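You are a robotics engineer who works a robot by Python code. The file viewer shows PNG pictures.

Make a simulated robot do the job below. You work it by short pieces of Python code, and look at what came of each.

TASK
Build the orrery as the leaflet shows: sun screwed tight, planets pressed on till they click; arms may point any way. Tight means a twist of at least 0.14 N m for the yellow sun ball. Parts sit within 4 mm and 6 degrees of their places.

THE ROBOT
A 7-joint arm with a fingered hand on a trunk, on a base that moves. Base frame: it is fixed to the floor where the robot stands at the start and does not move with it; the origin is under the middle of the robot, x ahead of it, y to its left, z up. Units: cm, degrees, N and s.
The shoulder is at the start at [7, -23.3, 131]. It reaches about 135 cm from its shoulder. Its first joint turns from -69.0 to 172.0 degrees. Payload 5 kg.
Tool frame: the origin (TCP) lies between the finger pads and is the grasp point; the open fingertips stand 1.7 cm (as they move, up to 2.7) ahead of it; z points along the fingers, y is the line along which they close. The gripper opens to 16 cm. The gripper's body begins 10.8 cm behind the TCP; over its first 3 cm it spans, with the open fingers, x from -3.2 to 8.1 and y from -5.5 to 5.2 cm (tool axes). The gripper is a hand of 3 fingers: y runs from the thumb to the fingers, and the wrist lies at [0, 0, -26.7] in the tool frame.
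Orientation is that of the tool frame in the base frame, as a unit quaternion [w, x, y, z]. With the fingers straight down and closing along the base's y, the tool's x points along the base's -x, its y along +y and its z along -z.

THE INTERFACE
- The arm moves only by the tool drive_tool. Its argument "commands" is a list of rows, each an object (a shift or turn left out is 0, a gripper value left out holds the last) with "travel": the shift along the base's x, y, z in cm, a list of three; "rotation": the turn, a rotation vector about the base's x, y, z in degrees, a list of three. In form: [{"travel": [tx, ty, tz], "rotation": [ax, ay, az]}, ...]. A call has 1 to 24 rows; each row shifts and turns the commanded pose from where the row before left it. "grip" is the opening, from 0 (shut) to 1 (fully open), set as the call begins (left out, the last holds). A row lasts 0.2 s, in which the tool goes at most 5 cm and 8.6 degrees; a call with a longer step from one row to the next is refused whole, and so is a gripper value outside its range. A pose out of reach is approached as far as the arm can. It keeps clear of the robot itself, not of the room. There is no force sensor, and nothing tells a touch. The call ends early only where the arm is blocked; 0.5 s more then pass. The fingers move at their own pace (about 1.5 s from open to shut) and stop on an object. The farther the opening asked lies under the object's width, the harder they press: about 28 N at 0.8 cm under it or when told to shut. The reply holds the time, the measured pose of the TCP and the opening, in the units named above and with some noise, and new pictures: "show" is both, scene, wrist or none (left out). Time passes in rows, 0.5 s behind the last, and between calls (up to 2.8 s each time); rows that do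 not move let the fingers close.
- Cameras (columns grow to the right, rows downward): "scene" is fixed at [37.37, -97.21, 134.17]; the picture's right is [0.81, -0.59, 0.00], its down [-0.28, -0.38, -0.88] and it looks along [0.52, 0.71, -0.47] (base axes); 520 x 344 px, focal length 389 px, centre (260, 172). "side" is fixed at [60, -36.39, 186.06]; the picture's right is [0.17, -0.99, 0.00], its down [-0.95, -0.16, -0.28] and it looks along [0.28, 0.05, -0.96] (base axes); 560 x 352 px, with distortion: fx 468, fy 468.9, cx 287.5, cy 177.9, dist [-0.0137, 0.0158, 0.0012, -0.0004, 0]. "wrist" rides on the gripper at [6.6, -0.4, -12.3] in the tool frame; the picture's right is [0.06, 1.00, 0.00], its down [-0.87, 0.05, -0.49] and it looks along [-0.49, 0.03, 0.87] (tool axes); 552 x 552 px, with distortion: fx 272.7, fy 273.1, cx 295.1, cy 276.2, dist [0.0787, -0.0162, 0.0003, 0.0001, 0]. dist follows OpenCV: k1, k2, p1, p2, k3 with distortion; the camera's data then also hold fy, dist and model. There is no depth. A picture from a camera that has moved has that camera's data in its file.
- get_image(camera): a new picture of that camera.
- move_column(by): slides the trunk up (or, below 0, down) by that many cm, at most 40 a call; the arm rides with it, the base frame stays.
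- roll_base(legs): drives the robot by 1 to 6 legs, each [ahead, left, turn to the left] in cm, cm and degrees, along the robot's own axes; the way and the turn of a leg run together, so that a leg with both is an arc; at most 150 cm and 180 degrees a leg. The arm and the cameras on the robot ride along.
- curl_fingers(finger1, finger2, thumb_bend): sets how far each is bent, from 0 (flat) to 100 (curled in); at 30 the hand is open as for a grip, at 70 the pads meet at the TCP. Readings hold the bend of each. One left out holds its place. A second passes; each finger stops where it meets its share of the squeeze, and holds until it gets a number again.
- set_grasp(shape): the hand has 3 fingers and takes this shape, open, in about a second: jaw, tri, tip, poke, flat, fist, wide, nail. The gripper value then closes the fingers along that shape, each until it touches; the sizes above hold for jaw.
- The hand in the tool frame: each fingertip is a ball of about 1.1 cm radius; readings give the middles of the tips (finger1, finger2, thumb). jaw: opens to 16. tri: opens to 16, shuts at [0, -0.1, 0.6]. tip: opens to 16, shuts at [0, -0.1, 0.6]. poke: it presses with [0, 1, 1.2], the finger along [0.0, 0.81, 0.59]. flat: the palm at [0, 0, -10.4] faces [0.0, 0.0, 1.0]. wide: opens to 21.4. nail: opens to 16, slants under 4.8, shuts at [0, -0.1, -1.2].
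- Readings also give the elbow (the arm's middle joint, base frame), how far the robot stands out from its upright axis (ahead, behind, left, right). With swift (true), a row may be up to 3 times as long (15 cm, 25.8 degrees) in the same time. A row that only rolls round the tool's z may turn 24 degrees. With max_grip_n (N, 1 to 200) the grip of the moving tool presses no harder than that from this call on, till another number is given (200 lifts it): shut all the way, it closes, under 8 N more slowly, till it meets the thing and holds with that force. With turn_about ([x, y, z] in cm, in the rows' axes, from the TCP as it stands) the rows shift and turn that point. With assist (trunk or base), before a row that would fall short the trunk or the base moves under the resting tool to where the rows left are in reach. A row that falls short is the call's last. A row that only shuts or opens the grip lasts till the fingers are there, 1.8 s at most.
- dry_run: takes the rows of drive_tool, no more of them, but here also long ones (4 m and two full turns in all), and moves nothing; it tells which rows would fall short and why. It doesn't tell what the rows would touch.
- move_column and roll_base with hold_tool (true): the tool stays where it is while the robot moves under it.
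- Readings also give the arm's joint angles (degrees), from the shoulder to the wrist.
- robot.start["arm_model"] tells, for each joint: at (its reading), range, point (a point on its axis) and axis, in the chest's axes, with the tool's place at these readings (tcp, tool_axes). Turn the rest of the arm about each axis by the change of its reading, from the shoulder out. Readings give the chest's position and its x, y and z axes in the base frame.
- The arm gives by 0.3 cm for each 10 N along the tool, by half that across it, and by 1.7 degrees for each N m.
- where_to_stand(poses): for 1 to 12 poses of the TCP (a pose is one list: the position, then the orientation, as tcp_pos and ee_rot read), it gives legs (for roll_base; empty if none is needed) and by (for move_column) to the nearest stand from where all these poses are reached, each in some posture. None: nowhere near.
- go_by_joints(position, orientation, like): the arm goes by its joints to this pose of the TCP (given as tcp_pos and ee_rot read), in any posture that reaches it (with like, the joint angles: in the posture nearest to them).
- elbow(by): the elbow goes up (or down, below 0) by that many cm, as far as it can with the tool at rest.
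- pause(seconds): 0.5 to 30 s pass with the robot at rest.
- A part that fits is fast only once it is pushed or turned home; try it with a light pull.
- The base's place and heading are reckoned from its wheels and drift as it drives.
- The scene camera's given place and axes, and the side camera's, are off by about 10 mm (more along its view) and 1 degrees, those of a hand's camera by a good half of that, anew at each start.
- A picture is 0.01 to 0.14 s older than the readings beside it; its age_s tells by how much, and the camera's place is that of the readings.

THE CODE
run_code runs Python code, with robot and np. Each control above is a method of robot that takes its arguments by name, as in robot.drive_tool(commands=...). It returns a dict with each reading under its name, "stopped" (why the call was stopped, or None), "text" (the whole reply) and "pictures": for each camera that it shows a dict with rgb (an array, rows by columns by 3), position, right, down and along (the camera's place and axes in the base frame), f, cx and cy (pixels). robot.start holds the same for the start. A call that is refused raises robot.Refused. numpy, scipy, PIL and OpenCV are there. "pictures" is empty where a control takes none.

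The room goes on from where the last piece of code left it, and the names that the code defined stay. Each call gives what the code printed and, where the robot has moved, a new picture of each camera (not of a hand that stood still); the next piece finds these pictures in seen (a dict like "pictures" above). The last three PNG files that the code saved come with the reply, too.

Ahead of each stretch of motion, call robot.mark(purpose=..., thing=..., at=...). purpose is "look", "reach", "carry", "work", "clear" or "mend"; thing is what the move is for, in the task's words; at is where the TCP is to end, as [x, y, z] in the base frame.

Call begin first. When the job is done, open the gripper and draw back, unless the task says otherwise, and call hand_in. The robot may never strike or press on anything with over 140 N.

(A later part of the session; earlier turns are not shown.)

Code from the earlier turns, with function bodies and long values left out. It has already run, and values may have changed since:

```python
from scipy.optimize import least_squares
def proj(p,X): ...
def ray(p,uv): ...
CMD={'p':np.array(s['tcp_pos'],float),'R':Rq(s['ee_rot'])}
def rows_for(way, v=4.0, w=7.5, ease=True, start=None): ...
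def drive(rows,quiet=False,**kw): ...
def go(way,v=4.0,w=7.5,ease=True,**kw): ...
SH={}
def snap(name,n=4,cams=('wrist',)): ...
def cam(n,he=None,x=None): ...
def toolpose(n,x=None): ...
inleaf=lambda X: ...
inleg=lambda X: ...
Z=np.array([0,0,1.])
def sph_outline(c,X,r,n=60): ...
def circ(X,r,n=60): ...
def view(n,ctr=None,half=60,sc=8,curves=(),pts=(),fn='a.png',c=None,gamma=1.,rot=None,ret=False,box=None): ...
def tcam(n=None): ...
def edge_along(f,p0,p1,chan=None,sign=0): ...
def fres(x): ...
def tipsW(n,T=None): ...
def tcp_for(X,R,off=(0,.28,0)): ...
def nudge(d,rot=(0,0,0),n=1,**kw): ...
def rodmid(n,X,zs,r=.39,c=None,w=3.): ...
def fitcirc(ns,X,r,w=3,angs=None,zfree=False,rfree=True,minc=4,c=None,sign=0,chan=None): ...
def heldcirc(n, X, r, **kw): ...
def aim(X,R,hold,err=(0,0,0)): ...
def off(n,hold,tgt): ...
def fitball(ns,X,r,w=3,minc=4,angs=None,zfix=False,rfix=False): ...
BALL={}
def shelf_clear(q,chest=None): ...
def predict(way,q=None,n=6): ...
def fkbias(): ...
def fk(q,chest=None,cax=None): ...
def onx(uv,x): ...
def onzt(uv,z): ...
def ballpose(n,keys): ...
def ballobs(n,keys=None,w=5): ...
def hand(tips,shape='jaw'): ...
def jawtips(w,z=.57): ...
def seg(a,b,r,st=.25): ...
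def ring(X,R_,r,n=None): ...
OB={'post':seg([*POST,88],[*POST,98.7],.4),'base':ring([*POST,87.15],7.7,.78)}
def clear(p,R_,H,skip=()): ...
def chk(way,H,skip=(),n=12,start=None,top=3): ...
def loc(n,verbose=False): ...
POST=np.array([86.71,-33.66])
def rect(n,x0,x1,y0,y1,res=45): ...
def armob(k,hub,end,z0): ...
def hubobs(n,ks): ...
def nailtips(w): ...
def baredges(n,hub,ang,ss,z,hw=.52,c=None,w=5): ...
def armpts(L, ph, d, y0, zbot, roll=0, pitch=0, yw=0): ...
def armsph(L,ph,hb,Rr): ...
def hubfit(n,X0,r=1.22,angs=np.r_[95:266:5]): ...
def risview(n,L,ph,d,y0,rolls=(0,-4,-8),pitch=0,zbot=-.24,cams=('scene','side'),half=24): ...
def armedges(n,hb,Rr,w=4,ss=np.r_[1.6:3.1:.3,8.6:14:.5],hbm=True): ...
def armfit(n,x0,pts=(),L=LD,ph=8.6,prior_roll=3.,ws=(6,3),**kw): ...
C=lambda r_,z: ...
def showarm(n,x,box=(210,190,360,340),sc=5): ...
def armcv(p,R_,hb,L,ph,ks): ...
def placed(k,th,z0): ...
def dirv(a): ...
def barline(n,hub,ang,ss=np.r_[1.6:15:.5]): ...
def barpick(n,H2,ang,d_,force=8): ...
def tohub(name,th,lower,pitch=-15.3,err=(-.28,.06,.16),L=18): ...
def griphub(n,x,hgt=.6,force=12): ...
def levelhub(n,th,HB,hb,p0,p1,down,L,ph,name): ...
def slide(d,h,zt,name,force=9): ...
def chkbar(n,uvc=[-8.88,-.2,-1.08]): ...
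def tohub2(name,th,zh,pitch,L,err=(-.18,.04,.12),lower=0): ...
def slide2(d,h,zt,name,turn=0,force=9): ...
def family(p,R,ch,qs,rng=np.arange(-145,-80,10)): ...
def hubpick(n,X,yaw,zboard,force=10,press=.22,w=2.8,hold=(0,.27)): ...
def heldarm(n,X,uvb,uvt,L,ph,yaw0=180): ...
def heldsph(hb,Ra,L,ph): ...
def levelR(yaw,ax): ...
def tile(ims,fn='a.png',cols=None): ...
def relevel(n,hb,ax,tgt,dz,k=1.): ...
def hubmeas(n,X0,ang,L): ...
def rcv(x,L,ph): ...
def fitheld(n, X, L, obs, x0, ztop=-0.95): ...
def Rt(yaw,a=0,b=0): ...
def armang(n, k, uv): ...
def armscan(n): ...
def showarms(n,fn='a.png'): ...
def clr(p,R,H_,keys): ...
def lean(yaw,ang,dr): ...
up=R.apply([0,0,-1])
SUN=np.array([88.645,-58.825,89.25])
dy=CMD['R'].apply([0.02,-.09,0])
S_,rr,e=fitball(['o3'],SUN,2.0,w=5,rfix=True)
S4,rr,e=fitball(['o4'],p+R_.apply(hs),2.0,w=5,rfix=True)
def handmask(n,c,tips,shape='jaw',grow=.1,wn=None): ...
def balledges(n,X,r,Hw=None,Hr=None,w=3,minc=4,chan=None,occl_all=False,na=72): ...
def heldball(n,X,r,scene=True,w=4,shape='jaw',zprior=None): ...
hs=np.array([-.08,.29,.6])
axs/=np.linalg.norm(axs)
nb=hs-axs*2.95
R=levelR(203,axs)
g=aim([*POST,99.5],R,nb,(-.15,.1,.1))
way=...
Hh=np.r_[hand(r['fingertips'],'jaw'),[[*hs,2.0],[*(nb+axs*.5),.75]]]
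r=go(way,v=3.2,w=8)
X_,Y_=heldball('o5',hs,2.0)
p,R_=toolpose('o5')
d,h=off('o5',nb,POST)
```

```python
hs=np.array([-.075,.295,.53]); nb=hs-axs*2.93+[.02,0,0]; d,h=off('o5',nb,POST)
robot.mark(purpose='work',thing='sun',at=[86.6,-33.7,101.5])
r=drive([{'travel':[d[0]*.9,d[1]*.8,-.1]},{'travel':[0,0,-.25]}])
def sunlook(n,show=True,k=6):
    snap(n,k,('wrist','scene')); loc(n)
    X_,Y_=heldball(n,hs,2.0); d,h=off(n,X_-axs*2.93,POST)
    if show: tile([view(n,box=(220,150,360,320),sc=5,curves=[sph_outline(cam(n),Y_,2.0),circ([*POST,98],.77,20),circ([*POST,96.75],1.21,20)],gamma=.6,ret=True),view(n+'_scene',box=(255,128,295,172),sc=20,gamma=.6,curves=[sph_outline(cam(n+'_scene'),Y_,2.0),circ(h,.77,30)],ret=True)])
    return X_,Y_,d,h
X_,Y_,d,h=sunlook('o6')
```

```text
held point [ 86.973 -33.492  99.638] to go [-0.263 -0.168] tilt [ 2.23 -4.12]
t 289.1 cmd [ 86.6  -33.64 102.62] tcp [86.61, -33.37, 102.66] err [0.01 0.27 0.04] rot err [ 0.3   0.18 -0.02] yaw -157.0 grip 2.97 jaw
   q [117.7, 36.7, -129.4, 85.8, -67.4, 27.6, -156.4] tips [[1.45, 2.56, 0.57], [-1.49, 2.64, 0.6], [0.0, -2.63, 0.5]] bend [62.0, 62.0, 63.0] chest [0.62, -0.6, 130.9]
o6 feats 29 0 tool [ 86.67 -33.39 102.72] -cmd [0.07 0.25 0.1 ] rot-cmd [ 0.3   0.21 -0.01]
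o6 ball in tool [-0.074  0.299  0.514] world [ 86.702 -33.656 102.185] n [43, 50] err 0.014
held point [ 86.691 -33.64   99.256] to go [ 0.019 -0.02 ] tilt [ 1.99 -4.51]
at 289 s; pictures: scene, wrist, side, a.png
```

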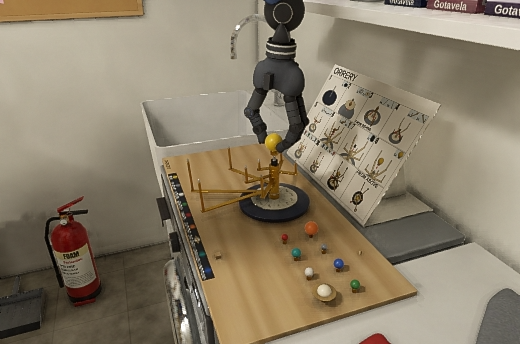

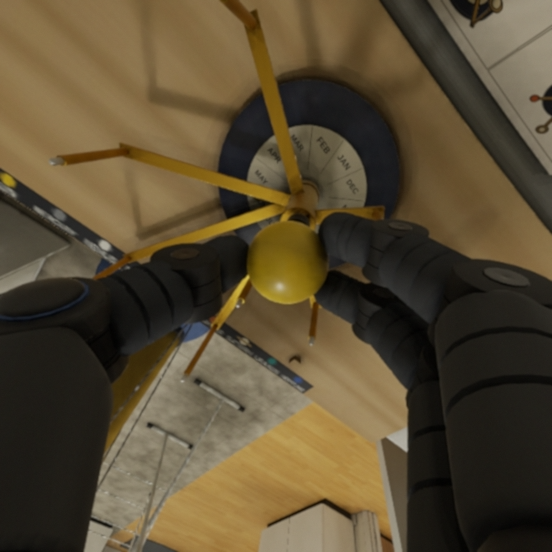

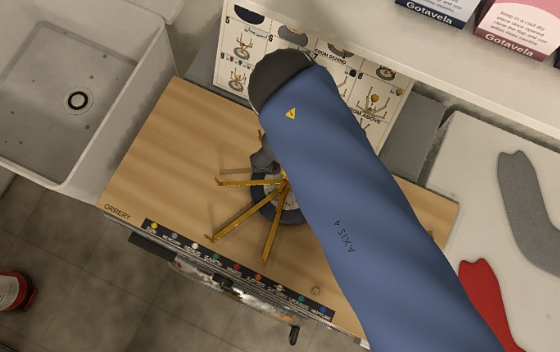

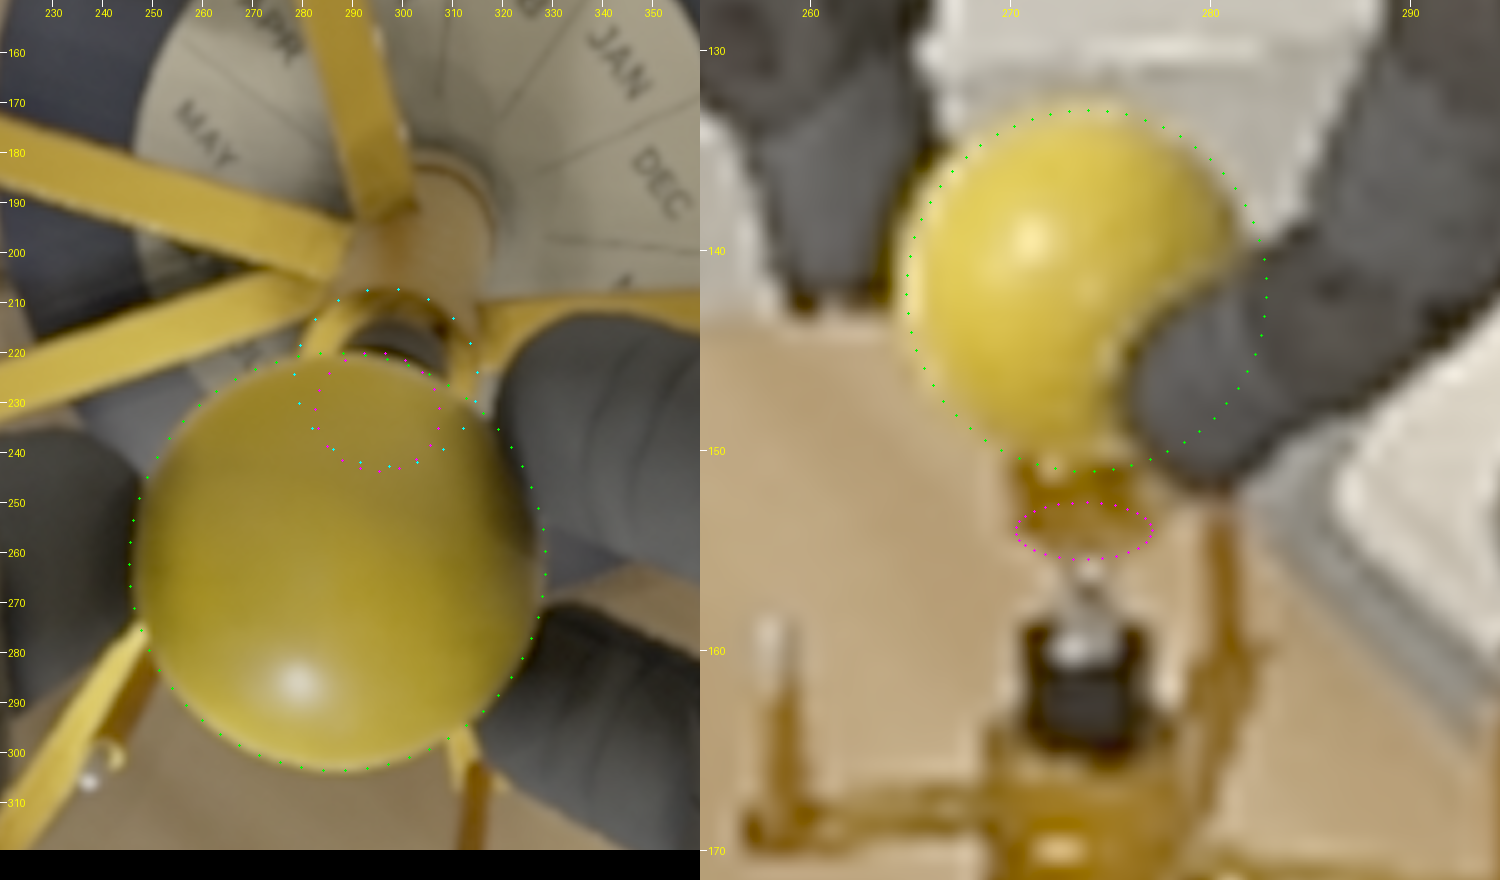

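```python
r=drive([{'travel':[.04,-.04,-.2]},{'travel':[0,0,-.25]},{'travel':[0,0,-.2]}])
X_,Y_,d,h=sunlook('o7')
```

```text
t 290.2 cmd [ 86.64 -33.68 101.97] tcp [86.52, -33.43, 102.12] err [-0.12  0.25  0.15] rot err [ 0.32  0.07 -0.02] yaw -157.0 grip 2.57 jaw
   q [117.3, 36.9, -129.4, 85.9, -67.2, 27.3, -156.4] tips [[1.51, 2.31, 0.45], [-1.52, 2.37, 0.57], [-0.03, -2.2, 0.44]] bend [64.0, 63.0, 64.0] chest [0.54, -0.58, 130.88]
o7 feats 27 0 tool [ 86.6  -33.49 102.23] -cmd [-0.04  0.19  0.26] rot-cmd [ 0.33  0.2  -0.01]
o7 ball in tool [-0.169  0.369  0.367] world [ 86.576 -33.869 101.831] n [34, 49] err 0.015
held point [ 86.565 -33.853  98.901] to go [0.145 0.193] tilt [ 1.99 -4.53]
at 290 s; pictures: scene, wrist, side, a.png
```

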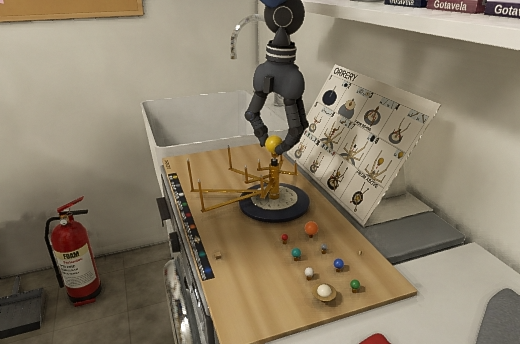

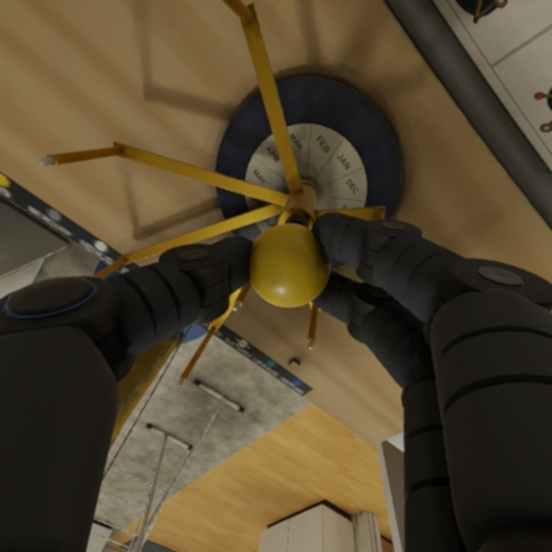

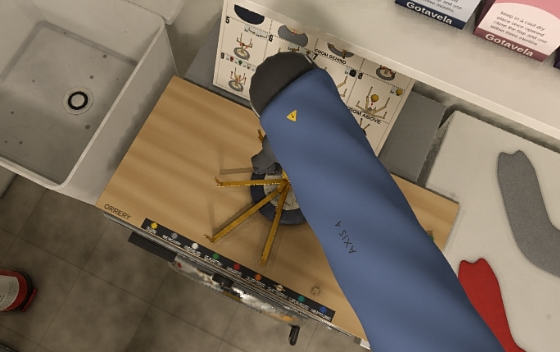

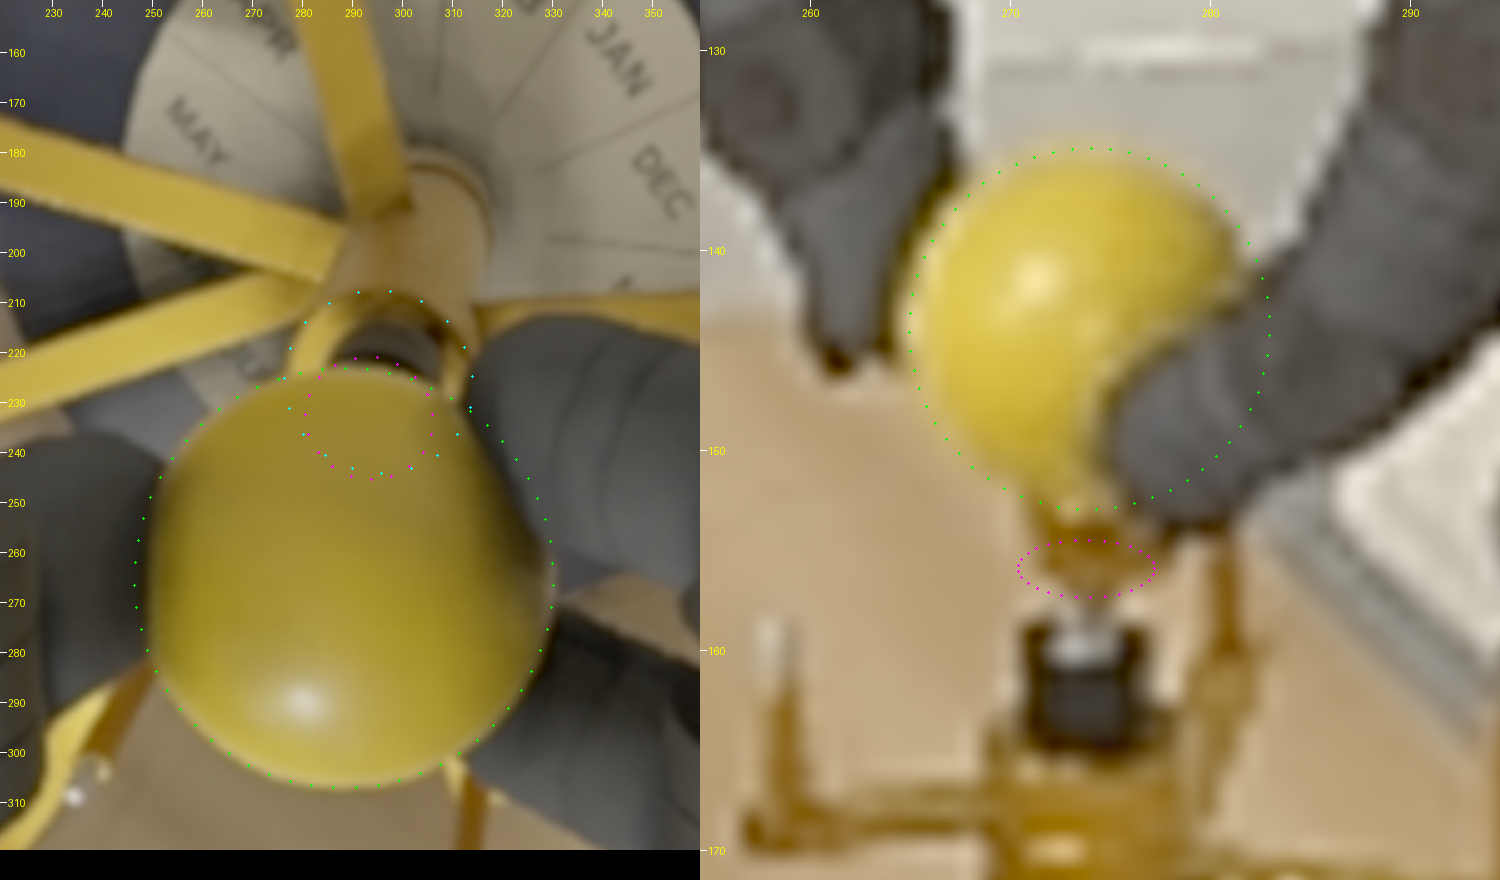

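```python
snap('o7b',16,('scene',))
np.set_printoptions(linewidth=220)
for n,rows_ in (('o5_scene',range(149,162)),('o6_scene',range(151,160)),('o7b_scene',range(152,162))):
    f=SH[n]['f32']; print(n,list(range(267,282)))
    for v in rows_: print(v,f[v,267:282,2].round().astype(int),'|',f[v,267:282,0].round().astype(int))
print(proj(cam('o7_scene'),np.array([[*POST,99],[*POST,98]])))
tile([view(n,box=(262,142,286,166),sc=26,gamma=.7,ret=True) for n in('o5_scene','o6_scene','o7b_scene')])
```

```text
o5_scene [267, 268, 269, 270, 271, 272, 273, 274, 275, 276, 277, 278, 279, 280, 281]
149 [86 81 77 78  0 10 16  0 30 11 12 25 26 36 32] | [160 156 154 160  87 107 116  90 122  89  69  61  45  47  41]
150 [86 83 82 89  8  0  0  0  4  0 11 49 30 20 26] | [160 156 156 164  88  86  86  86  91  70  80 102  66  48  50]
151 [80 82 84 90 17  3  7  7 12  0 16 34 63 34 52] | [154 156 158 165  95  88  96  96  99  80  94 101 119  86  96]
152 [76 80 85 89 32  6 10 11 14 16 13 26 90 40 36] | [150 155 159 163 109  88  96  98 102 100  93 100 161 111  96]
153 [73 77 82 87 77 30 12 13 14 16 44 62 85 32 27] | [148 152 156 162 152 108  92  94  95  97 122 137 162 110  93]
154 [72 74 80 84 88 88 91 90 88 81 77 76 78 29 22] | [148 150 154 158 162 161 162 160 160 156 153 152 157 110  94]
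155 [70 72 75 80 83 89 78 68 83 79 74 73 78 24 15] | [146 148 150 155 157 157 138 124 145 150 148 149 156 106  91]
156 [ 70  70  72  74  82  92  86 193  80  81  76  76  78  34  10] | [147 146 148 150 154 155 135 237 133 147 150 151 156 115  90]
157 [71 70 71 75 83 97 80 89 86 92 82 78 79 36  6] | [147 146 148 150 153 155 123 126 133 154 153 152 156 117  88]
158 [72 70 71 80 92 68 97 83 67 93 98 87 83 38  8] | [148 146 146 151 154 118 133 115 106 146 163 159 159 118  90]
159 [72 72 73 76  4 13 88 83 66  8 49 96 89 43  4] | [148 147 147 140  54  48 116 108  95  48 104 165 164 122  84]
160 [ 74  73  78  86   0  38 140 108  62   0  30 109  82  34   1] | [149 148 150 146  38  63 159 126  81  20  77 173 157 113  80]
161 [ 76  74  78  90   4   2  30  20   7   0  46 124  42   9  11] | [151 149 150 149  41  21  43  32  21  23  88 186 117  88  91]
o6_scene [267, 268, 269, 270, 271, 272, 273, 274, 275, 276, 277, 278, 279, 280, 281]
151 [80 82 86 30  0 55 18  2  0 10 25 14 20 24 17] | [154 157 164 115  90 156 118  95  77  79  74  43  37  36  29]
152 [76 82 89 42  0  0  0  0  0 12 49 39 17 17 17] | [150 156 165 122  89  92  92  90  78  92 116  86  50  47  43]
153 [72 78 88 55  6  8  8 14  0  7 34 52 70 47 44] | [147 153 164 134  92 100 100 106  90  94 112 115 126 101  92]
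154 [72 75 83 55 11 10 14 18 24 19 31 78 91 30 26] | [147 150 159 132  94  97 102 107 113 107 113 152 162 102  90]
155 [70 72 77 86 80 38 37 34 40 49 64 79 80 20 14] | [146 147 152 162 157 115 110 106 117 130 144 156 158  99  88]
156 [ 72  70  73  76  86  98  60 116  69  87  81  77  80  28   8] | [148 146 149 151 160 165 115 167 130 158 156 153 158 109  86]
157 [71 71 72 73 82 99 71 36 74 95 85 79 81 33  7] | [147 148 149 149 154 158 115  75 124 159 157 155 159 114  87]
158 [72 71 71 80 91 68 82 60 60 94 99 88 84 36  9] | [148 148 147 152 154 118 119  93 100 148 165 160 161 116  89]
159 [72 71 73 75  4 11 81 80 68  9 49 96 90 40  2] | [148 147 147 140  54  47 109 106  98  49 105 166 166 120  81]
o7b_scene [267, 268, 269, 270, 271, 272, 273, 274, 275, 276, 277, 278, 279, 280, 281]
152 [75 77 76 66 23 25 30 41 38 22 34 36 37 29 30] | [151 156 161 159 124 133 133 123  89  47  45  43  44  38  39]
153 [73 77 82 87 26 11 58 32 38 12 21 25 30 23 15] | [148 152 158 167 114 107 155 117 102  52  43  38  43  39  34]
154 [72 75 81 90 41  0  0  0  0 26 29  0 11  0 18] | [147 150 155 166 122  87  89  71  70  82  67  26  40  32  57]
155 [70 72 75 85 58 11  6  0  0 16 12 15 79 45 23] | [145 147 149 160 136  95  93  80  78  87  72  65 130 103  84]
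156 [71 70 71 78 67 18 15 18 14 16 27 48 93 30 10] | [146 145 146 154 144  98  96  99  94  94 101 117 162 103  84]
157 [71 71 72 76 89 89 37 23 19 69 70 85 87 34  5] | [146 147 147 151 162 158 103  88  87 142 145 160 163 113  83]
158 [ 72  70  71  80  94  73  94  35  52 117 104  89  84  36   4] | [148 146 146 151 157 125 137  77  99 175 171 163 161 115  84]
159 [72 70 74 75  5 15 84 61 60 14 48 98 90 38  0] | [148 145 148 140  54  50 110  86  89  55 105 166 166 118  78]
160 [ 74  72  78  86   0  42 122  96  58   0  30 110  84  19   0] | [149 147 150 146  39  66 139 111  76  18  78 176 160 100  72]
161 [ 76  74  78  89   4   3  26  17   8   0  46 122  45  18  21] | [151 149 150 148  41  22  37  27  21  22  88 187 124 104 108]
[[273.815 155.082]
 [273.796 159.081]]
at 290 s; pictures: a.png
```

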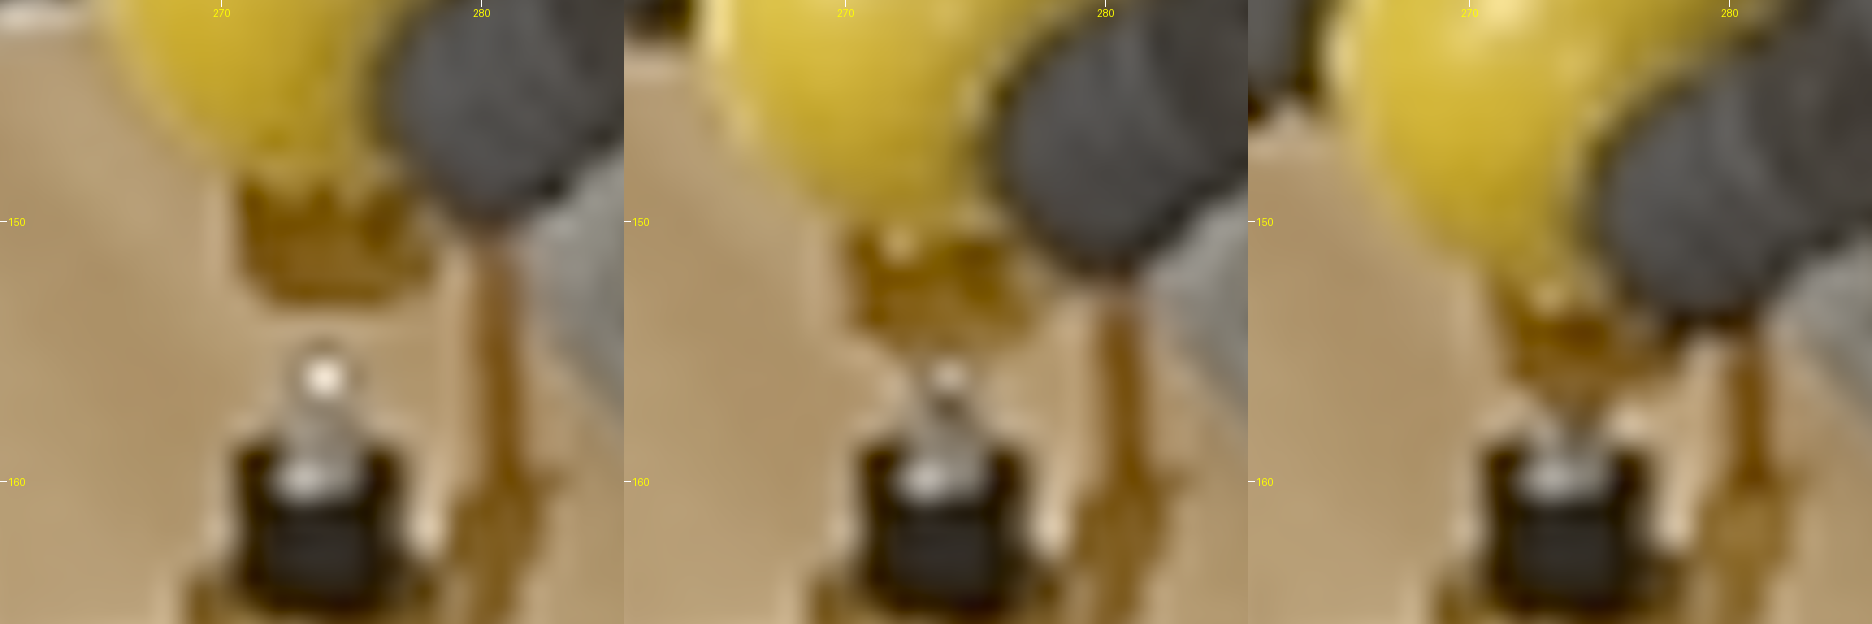

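```python
robot.mark(purpose='mend',thing='sun',at=[86.6,-33.7,102.4])
r=drive([{'travel':[0,0,.25]},{'travel':[0,0,.25]}])
X_,Y_,d,h=sunlook('o8',k=12)
def neckrow(n,u0=267,u1=282,rows_=range(149,159)):
    f=SH[n+'_scene']['f32']; print(list(range(u0,u1)))
    for v in rows_: print(v,f[v,u0:u1,2].round().astype(int),'|',f[v,u0:u1,0].round().astype(int))
neckrow('o8')
```

```text
t 291.2 cmd [ 86.64 -33.68 102.47] tcp [86.54, -33.49, 102.59] err [-0.1   0.19  0.12] rot err [ 0.3   0.18 -0.02] yaw -157.0 grip 2.53 jaw
   q [117.6, 36.8, -129.4, 85.9, -67.5, 27.5, -156.4] tips [[1.51, 2.31, 0.45], [-1.52, 2.37, 0.57], [-0.03, -2.2, 0.44]] bend [64.0, 63.0, 64.0] chest [0.58, -0.6, 130.87]
o8 feats 29 0 tool [ 86.6  -33.48 102.65] -cmd [-0.04  0.21  0.17] rot-cmd [ 0.29  0.21 -0.02]
o8 ball in tool [-0.153  0.369  0.378] world [ 86.592 -33.844 102.238] n [34, 49] err 0.017
held point [ 86.581 -33.829  99.308] to go [0.129 0.169] tilt [ 2.  -4.5]
[267, 268, 269, 270, 271, 272, 273, 274, 275, 276, 277, 278, 279, 280, 281]
149 [74 62 50 29 28 26 33 24 19 38 42 42 36 40 38] | [159 160 164 157 163 158 146 100  54  50  48  48  42  46  44]
150 [84 76 66 54 41 38 32 53 10 24 35 34 34 30 30] | [160 157 158 160 158 158 144 139  59  45  44  40  41  37  38]
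151 [81 80 78 73 40  0 49 71 30 15 24 30 30 25 18] | [155 156 157 160 136  88 154 162  93  49  41  40  41  38  34]
152 [76 81 84 84 36  0  0  0  2 22  9 12 15  0 27] | [150 155 159 162 120  91  94  83  75  72  40  34  38  25  57]
153 [73 77 82 89 56 14  8  0  3 22  0  2 54 26 39] | [147 152 156 164 136 103 101  84  84  89  48  44  99  76  87]
154 [72 74 80 87 64 17 18 19 17 18 25 37 92 23 24] | [147 149 155 162 143 102 106 106 101  96  94 101 157  90  86]
155 [70 72 74 81 81 42 24 39 19 19 46 62 88 16 15] | [145 147 150 156 157 119  97 110  93  96 123 136 162  90  86]
156 [ 72  70  71  75  85  97  70 150  75  92  82  79  83  13   8] | [148 146 147 150 158 164 124 200 134 162 157 154 158  89  84]
157 [71 71 71 73 83 99 78 45 72 95 84 77 82 24  7] | [147 147 147 148 154 157 122  84 121 159 156 152 158 101  84]
158 [72 71 72 79 92 69 92 63 57 92 97 85 85 32  6] | [147 147 147 150 154 119 128  95  98 146 163 158 161 110  84]
at 291 s; pictures: scene, wrist, side, a.png
```

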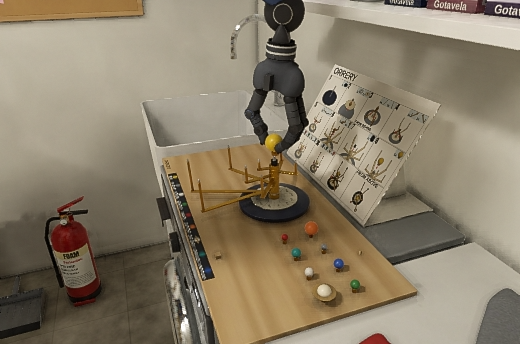

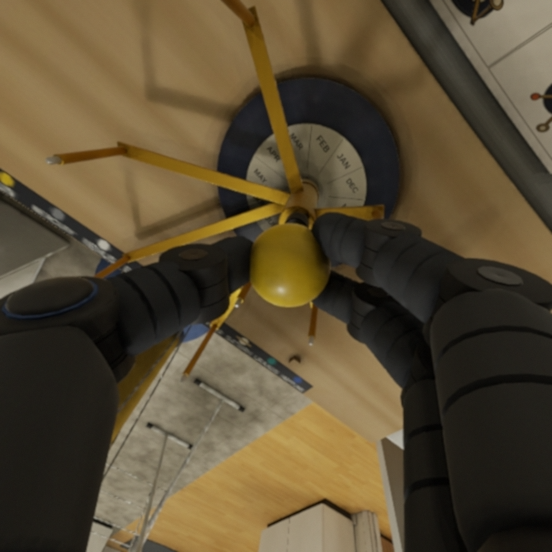

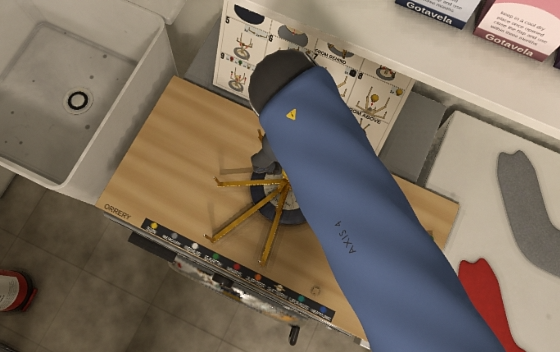

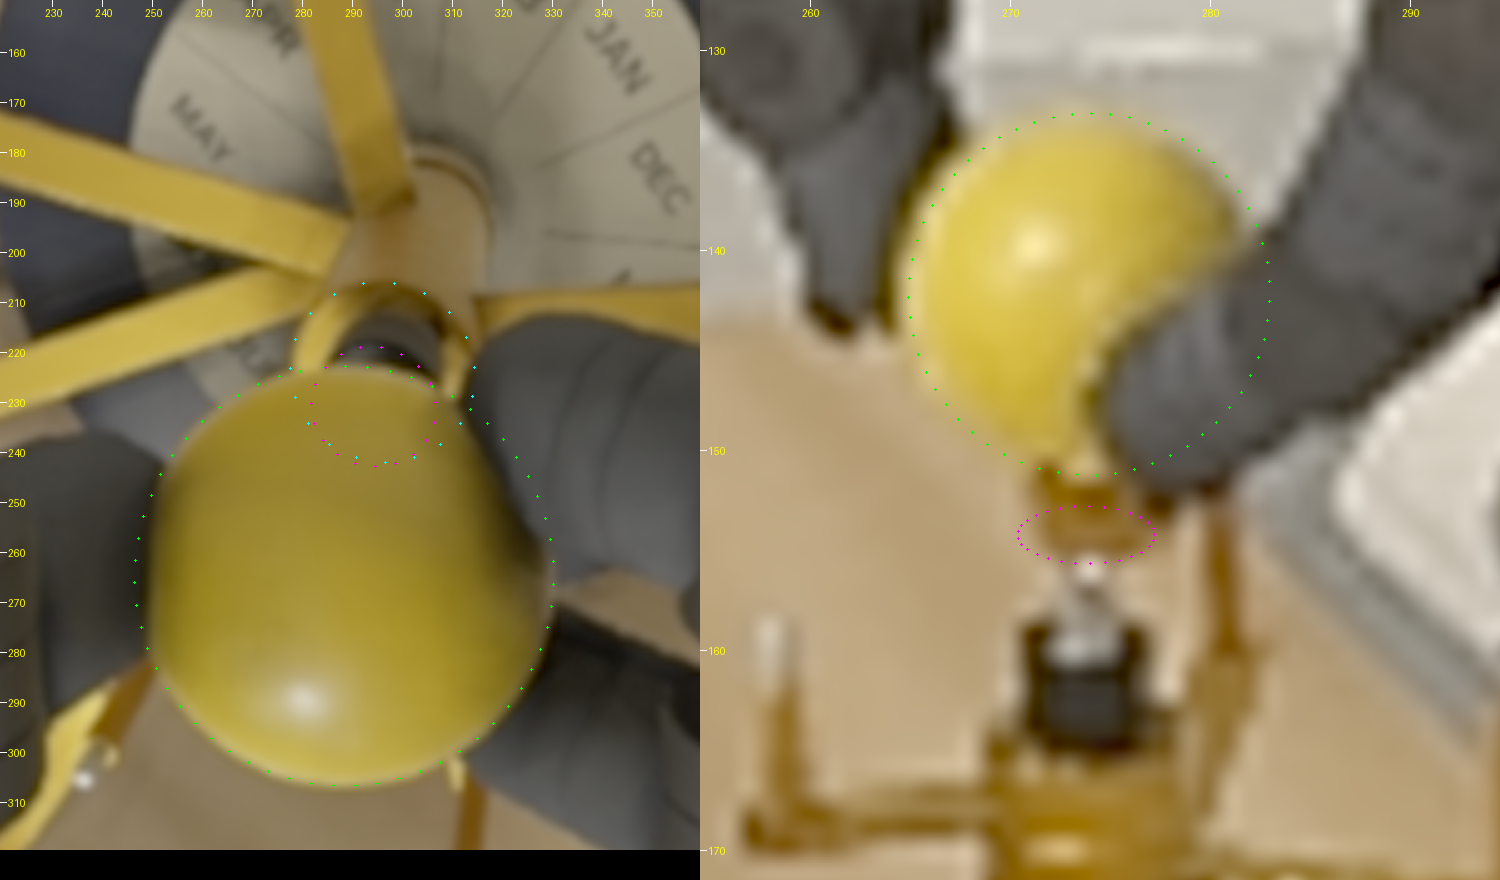

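```python
hs=np.array([-.155,.369,.38]); p,R_=toolpose('o8'); err=p-CMD['p']
axs=-np.array([0,.168,.986]); axs/=np.linalg.norm(axs)
def spin(y0,y1,c0,c1,ax,hs,step=8.2,err0=None,err1=None):
    n=int(np.ceil(abs(y1-y0)/step)); way=[]
    for i in range(1,n+1):
        a=i/n; R=levelR(y0+a*(y1-y0),ax); way.append((aim(np.array(c0)+a*(np.array(c1)-c0),R,hs,np.array(err0)+a*(np.array(err1)-err0)),R))
    return way
def wayrows(way):
    rows=[]; pp,Rp=CMD['p'],CMD['R']
    for p_,R1 in way:
        rows.append({'travel':[float(v) for v in p_-pp],'rotation':[float(v) for v in np.degrees((R1*Rp.inv()).as_rotvec())]}); pp,Rp=p_,R1
    return rows
C1=np.array([*POST,102.3])
way=spin(203,143,C1,C1,axs,hs,step=6.5,err0=err,err1=[-.1,.15,.12]); predict(way[::3]+way[-1:])
r=drive(wayrows(way))
X_,Y_,d,h=sunlook('o9',k=12); neckrow('o9')
print(shelf_clear(np.array(r['joint angles']),np.array(r['chest position'])), proj(cam('o9_scene'),np.array([Y_,h])))
```

```text
[ 86.8 -33.5 102.6] -163 q [ 116.   39. -128.   84.  -67.   31. -153.] err 0.0 shelf 4.0
[ 86.9 -33.5 102.6] 179 q [ 115.   41. -124.   86.  -67.   26. -134.] err 0.0 shelf 4.2
[ 87.  -33.6 102.6] 161 q [ 114.   43. -121.   89.  -67.   22. -115.] err 0.0 shelf 5.4
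[ 87.1 -33.7 102.6] 143 q [ 113.   45. -119.   91.  -68.   17.  -96.] err 0.0 shelf 6.7
[ 87.1 -33.7 102.6] 143 q [ 113.   45. -119.   91.  -68.   17.  -96.] err 0.0 shelf 7.7
t 293.7 cmd [ 87.11 -33.66 102.62] tcp [87.0, -33.48, 102.65] err [-0.11  0.18  0.03] rot err [0.47 0.29 0.06] yaw 143.1 grip 2.53 jaw
   q [112.5, 44.5, -117.8, 90.6, -68.3, 17.1, -96.4] tips [[1.51, 2.31, 0.45], [-1.52, 2.37, 0.57], [-0.03, -2.2, 0.44]] bend [64.0, 63.0, 65.0] chest [0.55, -0.63, 131.31]
o9 feats 8 2 tool [ 87.06 -33.43 102.74] -cmd [-0.06  0.24  0.12] rot-cmd [0.34 0.42 0.12]
o9 ball in tool [-0.143  0.394  0.381] world [ 86.745 -33.599 102.298] n [36, 7] err 0.008
held point [ 86.724 -33.581  99.368] to go [-0.014 -0.079] tilt [-5.36 -8.03]
[267, 268, 269, 270, 271, 272, 273, 274, 275, 276, 277, 278, 279, 280, 281]
149 [18 18 21 15  7  0 41 24 26 43 10 13 14 21 19] | [ 29  28  32  30  31  41 107 102 104 110  56  40  30  33  30]
150 [28 27 37 27 27 25 44 30 13  8 26 73 26 34 33] | [ 42  41  54  52  66  80 114 108  92  81  85 114  53  55  50]
151 [13 12  8  9 25  6  0  0  0  6 37 88 15  0  5] | [ 40  39  39  50  81  75  74  77  83  87 109 146  61  32  36]
152 [ 56  59  64  61  16   1   8   3  10  15  26  88 107  52  47] | [103 106 114 119  85  78  92  89  98 103 107 159 173 114  97]
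153 [87 92 98 80  9  1 12 15 16 17 25 75 82 30 26] | [152 157 164 148  83  81  96 102 105 106 108 151 158 106  89]
154 [73 76 83 95 32  9 15 17 18 20 47 75 80 27 19] | [147 148 156 168 106  84  92  96 101 103 127 152 158 106  88]
155 [70 70 75 84 91 87 79 56 80 80 73 73 79 26 13] | [146 145 149 158 164 156 143 119 149 155 149 150 157 106  88]
156 [71 70 71 75 82 95 46 11 73 83 76 75 80 22  8] | [146 146 146 150 155 160  99  61 131 153 150 150 158 102  86]
157 [70 71 70 74 82 98 72 39 82 91 81 76 80 33  7] | [146 147 146 148 152 157 117  80 133 155 152 150 157 113  87]
158 [70 71 72 81 93 69 84 71 62 91 97 85 82 37  7] | [146 146 147 152 156 119 121 104 103 144 162 157 159 118  88]
7.829935102034122 [[273.834 141.478]
 [273.653 153.475]]
at 294 s; pictures: scene, wrist, side, a.png
```

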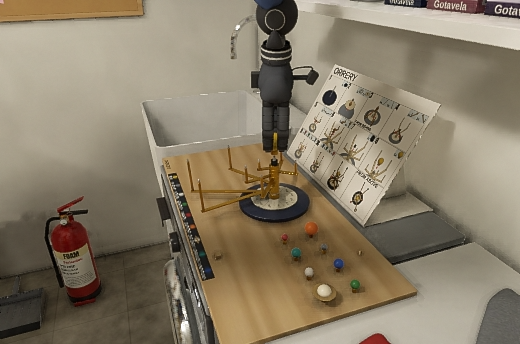

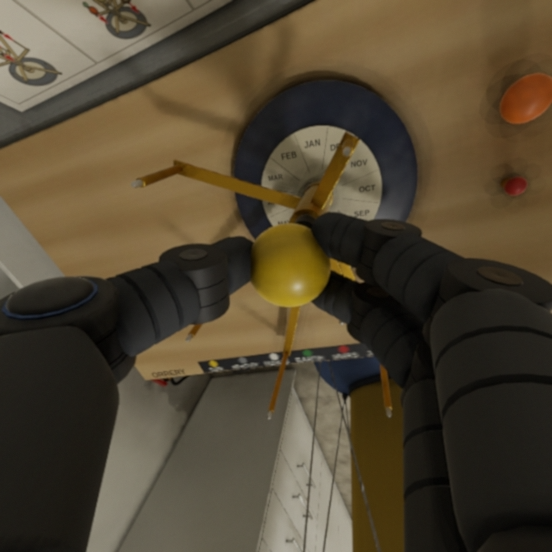

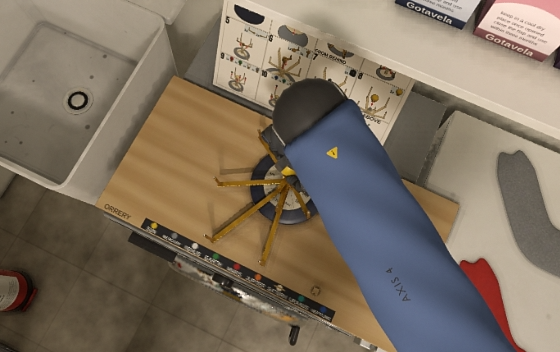

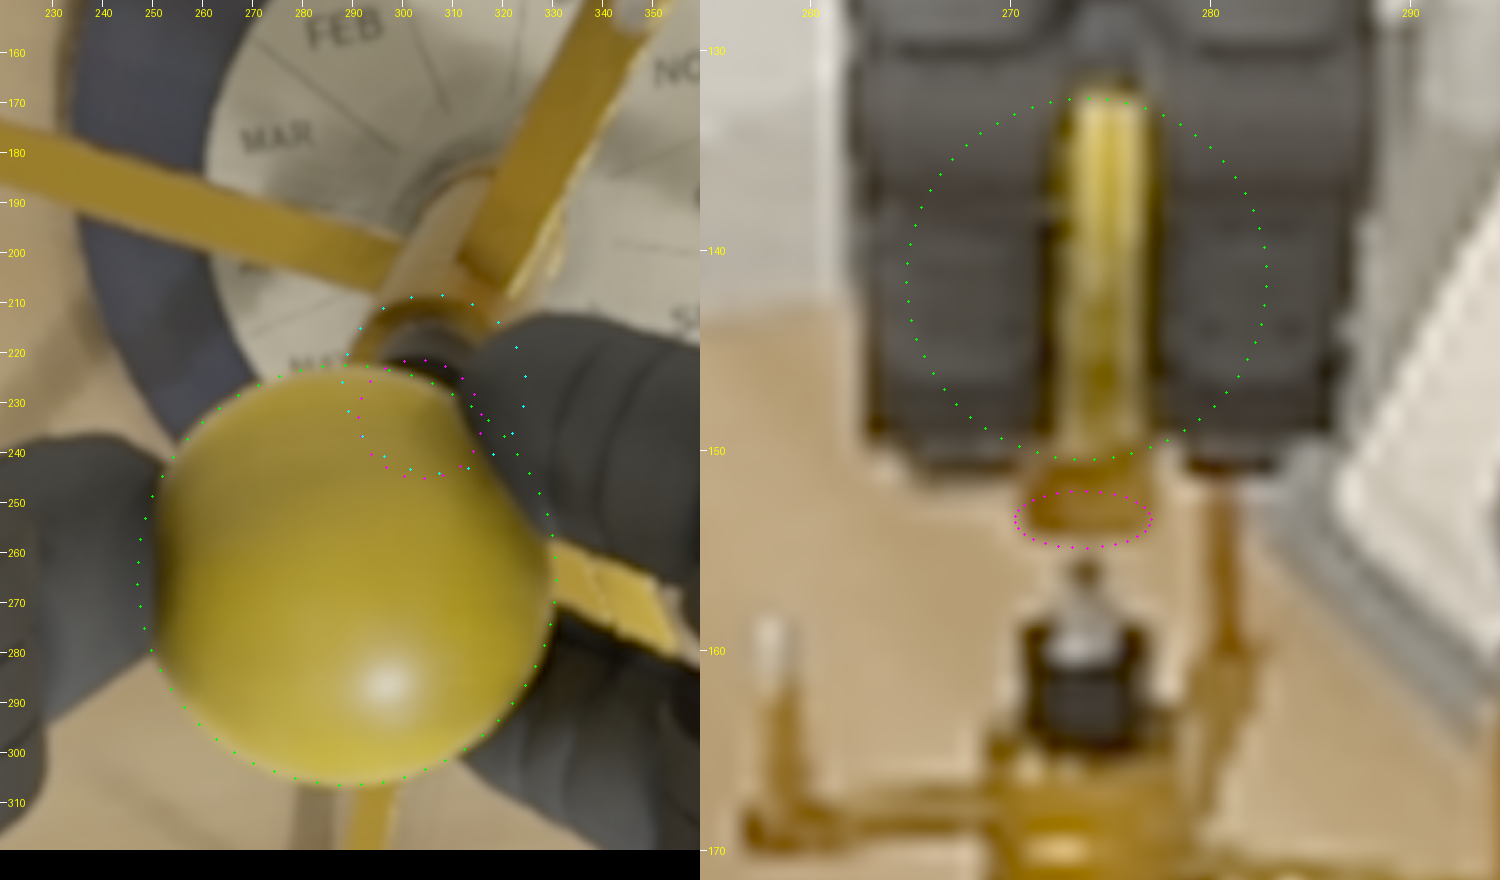

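```python
for n in ('n5','o5','o6','o8','o9'):
    o=fitcirc([n],[86.78,-33.62,88.0],5.55,w=4,minc=15,sign=-1,angs=np.arange(0,360,3)); print(n,o)
axs=-np.array([.024,.14,.99]); axs/=np.linalg.norm(axs); hs=np.array([-.148,.385,.38])
d,h=off('o9',hs-axs*2.93,POST); print(proj(cam('o9_scene'),h))
d,h=off('o8',np.array([-.153,.369,.378])-axs*2.93,POST); print(proj(cam('o8_scene'),h))
```

```text
n5 (array([ 86.848, -33.655,  88.   ]), np.float64(5.555523034894504), np.float64(0.00519746210204719), 60)
o5 (array([ 86.762, -33.68 ,  88.   ]), np.float64(5.547131206791917), np.float64(0.0062638797586553885), 60)
o6 (array([ 86.753, -33.675,  88.   ]), np.float64(5.5519031318588326), np.float64(0.0063994505170192895), 59)
o8 (array([ 86.758, -33.679,  88.   ]), np.float64(5.550677257861684), np.float64(0.00407896606209146), 59)
o9 (array([ 86.764, -33.63 ,  88.   ]), np.float64(5.5440212147608285), np.float64(0.0061124399206740065), 76)
held point [ 86.831 -33.547  99.372] to go [-0.121 -0.113] tilt [-5.36 -8.03]
[[273.935 153.291]]
held point [ 86.715 -33.966  99.313] to go [-0.005  0.306] tilt [ 1.99 -4.5 ]
[[274.666 154.272]]
at 294 s; pictures: none, as the robot has not moved
```

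```python
nb=hs-axs*2.93
robot.mark(purpose='work',thing='sun',at=[86.9,-33.8,102.1])
w1=relevel('o9',nb,axs,POST,-.15)
r=drive(rows_for([w1],w=2,ease=False)+[{'travel':[0,0,-.2]},{'travel':[0,0,-.2]}])
X_,Y_,d,h=sunlook('o10',k=12); neckrow('o10',rows_=range(152,160))
print(proj(cam('o10_scene'),np.array([Y_,h])))
```

```text
t 294.5 cmd [ 87.09 -33.73 102.06] tcp [87.04, -33.54, 102.23] err [-0.05  0.19  0.17] rot err [0.3  0.06 0.14] yaw 143.1 grip 2.53 jaw
   q [112.2, 43.5, -118.2, 89.4, -69.3, 17.9, -97.0] tips [[1.51, 2.31, 0.45], [-1.52, 2.37, 0.57], [-0.03, -2.2, 0.44]] bend [64.0, 63.0, 65.0] chest [0.56, -0.63, 131.31]
o10 feats 8 2 tool [ 87.13 -33.52 102.26] -cmd [0.04 0.21 0.2 ] rot-cmd [0.24 0.08 0.19]
o10 ball in tool [-0.142  0.394  0.38 ] world [ 86.813 -33.697 101.832] n [35, 7] err 0.014
held point [ 86.831 -33.703  98.902] to go [-0.121  0.043] tilt [-4.06 -7.14]
[267, 268, 269, 270, 271, 272, 273, 274, 275, 276, 277, 278, 279, 280, 281]
152 [14 17 18 10  7 30 43 10  4  0 14 58 13  3 14] | [ 32  33  35  32  41  80 104  75  69  58  75 110  51  28  32]
153 [ 7  7  8  5 27 15  6 10  8  9 16 50 52  0  0] | [ 42  38  40  45  82  86  83  90  87  88  95 121 109  37  26]
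154 [84 70 75 78 25 10  6 11 14 17 13 37 99 34 38] | [141 123 128 137  95  91  93 100 105 108 101 118 170  98  92]
155 [78 80 85 96 24  3 11 13 13 17 11 34 89 19 17] | [149 149 153 166 100  86  98 104 106 109 100 117 166  93  85]
156 [71 70 72 79 51 14 17 18 19 19 22 56 86 18  9] | [146 145 146 154 126  91  94  98 102 104 106 136 164  94  83]
157 [70 70 70 77 88 90 58 23 54 77 91 82 86 16  5] | [146 146 146 151 158 154 117  81 118 149 166 158 162  93  81]
158 [ 70  70  72  82  94  71  66  25  46  92 102  88  86  34   8] | [146 146 147 154 157 121 106  62  90 147 168 161 162 110  84]
159 [72 70 73 74  4 15 81 74 58  8 50 97 92 36  2] | [148 146 146 139  54  51 108  98  86  48 105 165 166 112  78]
[[274.334 143.481]
 [274.345 155.412]]
at 295 s; pictures: scene, wrist, side, a.png
```

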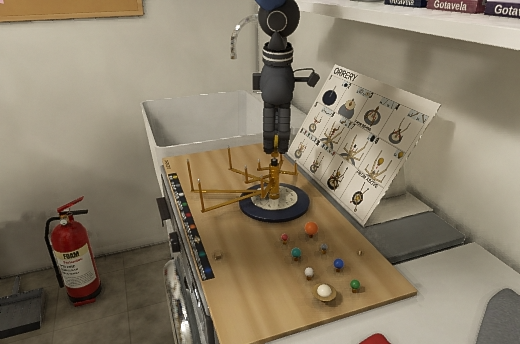

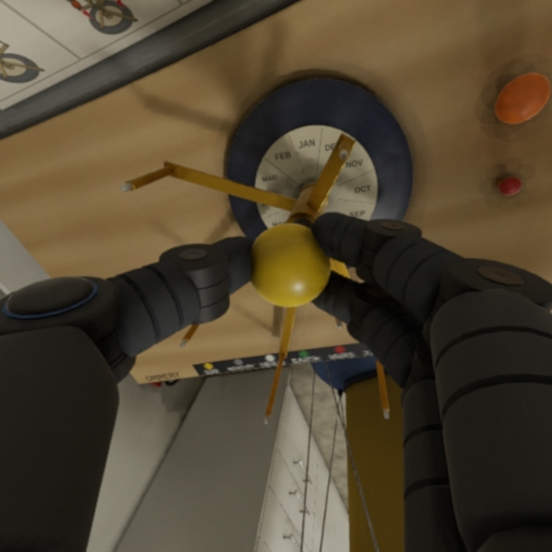

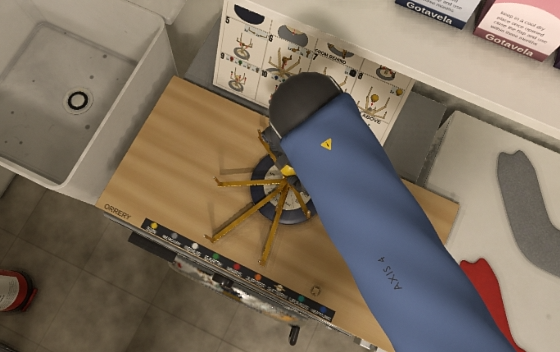

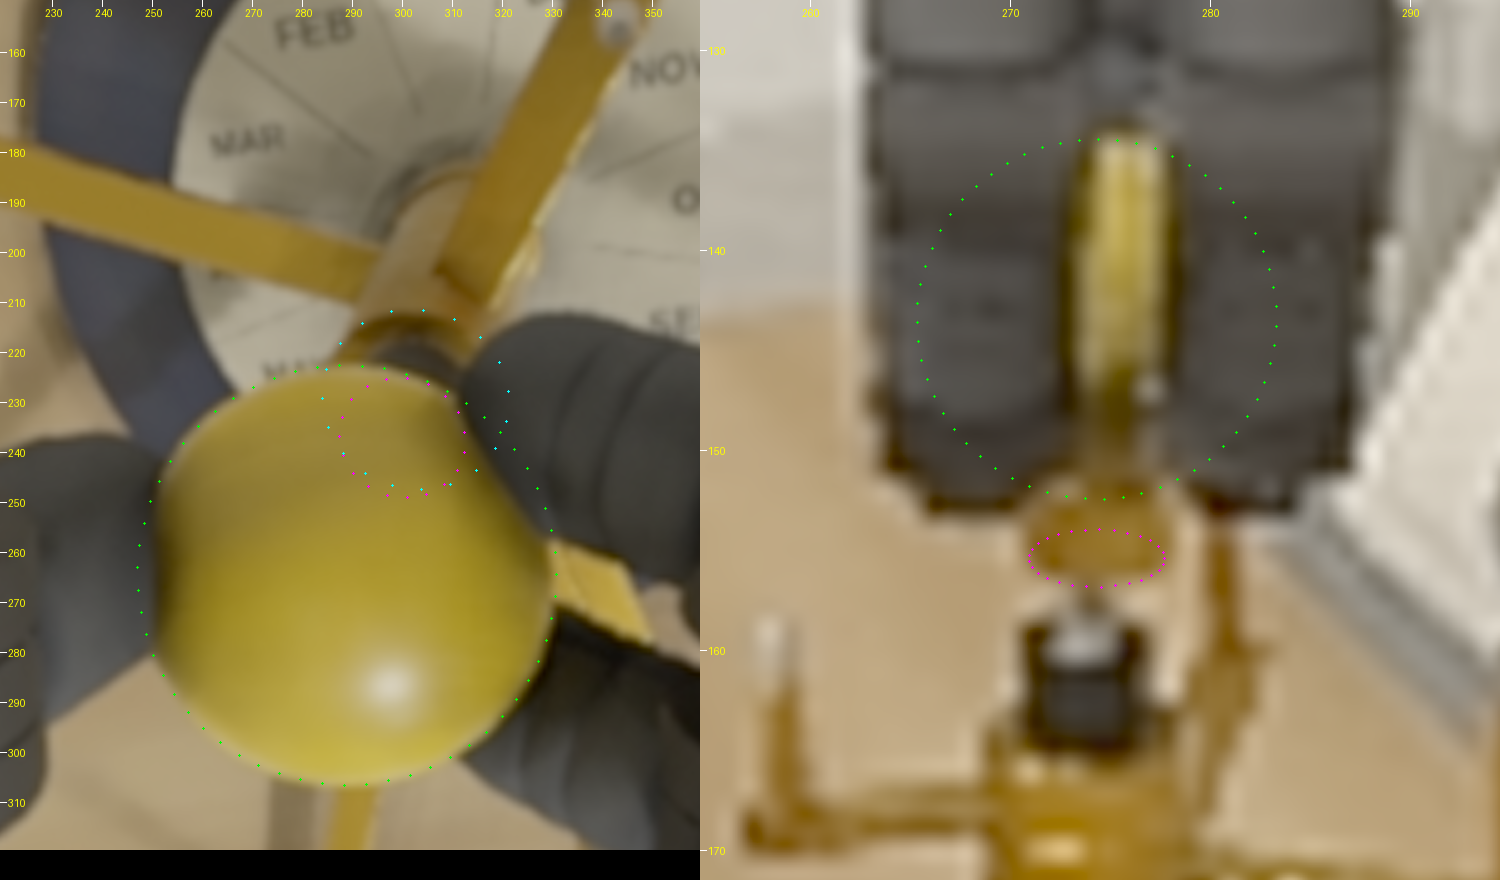

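```python
r=drive([{'travel':[-.13,.05,0]},{'travel':[0,0,-.15]}])
X_,Y_,d,h=sunlook('o11',k=12); neckrow('o11',rows_=range(152,160))
print(proj(cam('o11_scene'),np.array([Y_,h])))
```

```text
t 295.5 cmd [ 86.96 -33.68 101.91] tcp [86.88, -33.57, 102.19] err [-0.08  0.11  0.28] rot err [0.3  0.06 0.14] yaw 143.1 grip 2.52 jaw
   q [112.2, 43.7, -118.2, 89.7, -69.2, 17.7, -96.9] tips [[1.51, 2.31, 0.45], [-1.52, 2.37, 0.57], [-0.03, -2.2, 0.44]] bend [64.0, 63.0, 64.0] chest [0.54, -0.59, 131.32]
o11 feats 8 2 tool [ 86.99 -33.57 102.17] -cmd [0.03 0.11 0.26] rot-cmd [0.34 0.15 0.17]
o11 ball in tool [-0.138  0.382  0.342] world [ 86.679 -33.747 101.778] n [35, 7] err 0.012
held point [ 86.693 -33.747  98.848] to go [0.017 0.087] tilt [-3.99 -7.23]
[267, 268, 269, 270, 271, 272, 273, 274, 275, 276, 277, 278, 279, 280, 281]
152 [31 32 29 19 48 12 30 21 21 11 24 40 14 15 21] | [44 45 46 46 89 63 92 89 91 78 80 79 38 31 33]
153 [17 15  9  8 30  6  0  0  1  3 32 76 11  0  9] | [ 40  38  37  50  87  72  66  72  76  79 101 132  52  30  33]
154 [30 28 27 32 16  3  0  4  7  6 23 75 87 25 26] | [ 73  70  73  89  86  79  72  82  88  88 100 143 146  78  72]
155 [90 92 97 71 14  6 12 11 12 15 22 71 93 19 24] | [154 155 161 140  90  86  94  95  97 100 102 144 163  88  88]
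156 [74 72 78 68 13  8 14 14 14 16 25 74 88 13 11] | [147 145 152 143  90  85  90  92  95  98 104 148 162  88  85]
157 [70 70 72 80 80 79 34 18 45 79 91 77 85 14 10] | [146 146 149 156 153 146  95  78 110 150 166 152 160  90  86]
158 [ 71  69  73  83 100  77  68  29  45 104 103  89  90  18  11] | [146 145 148 155 164 128 110  69  91 161 170 162 165  94  87]
159 [ 72  71  74  74   5  13  72  65  60  11  49 100  96  18   3] | [147 146 146 139  56  49  99  89  89  52 106 169 171  96  81]
[[273.987 143.921]
 [273.976 155.854]]
at 296 s; pictures: scene, wrist, side, a.png
```

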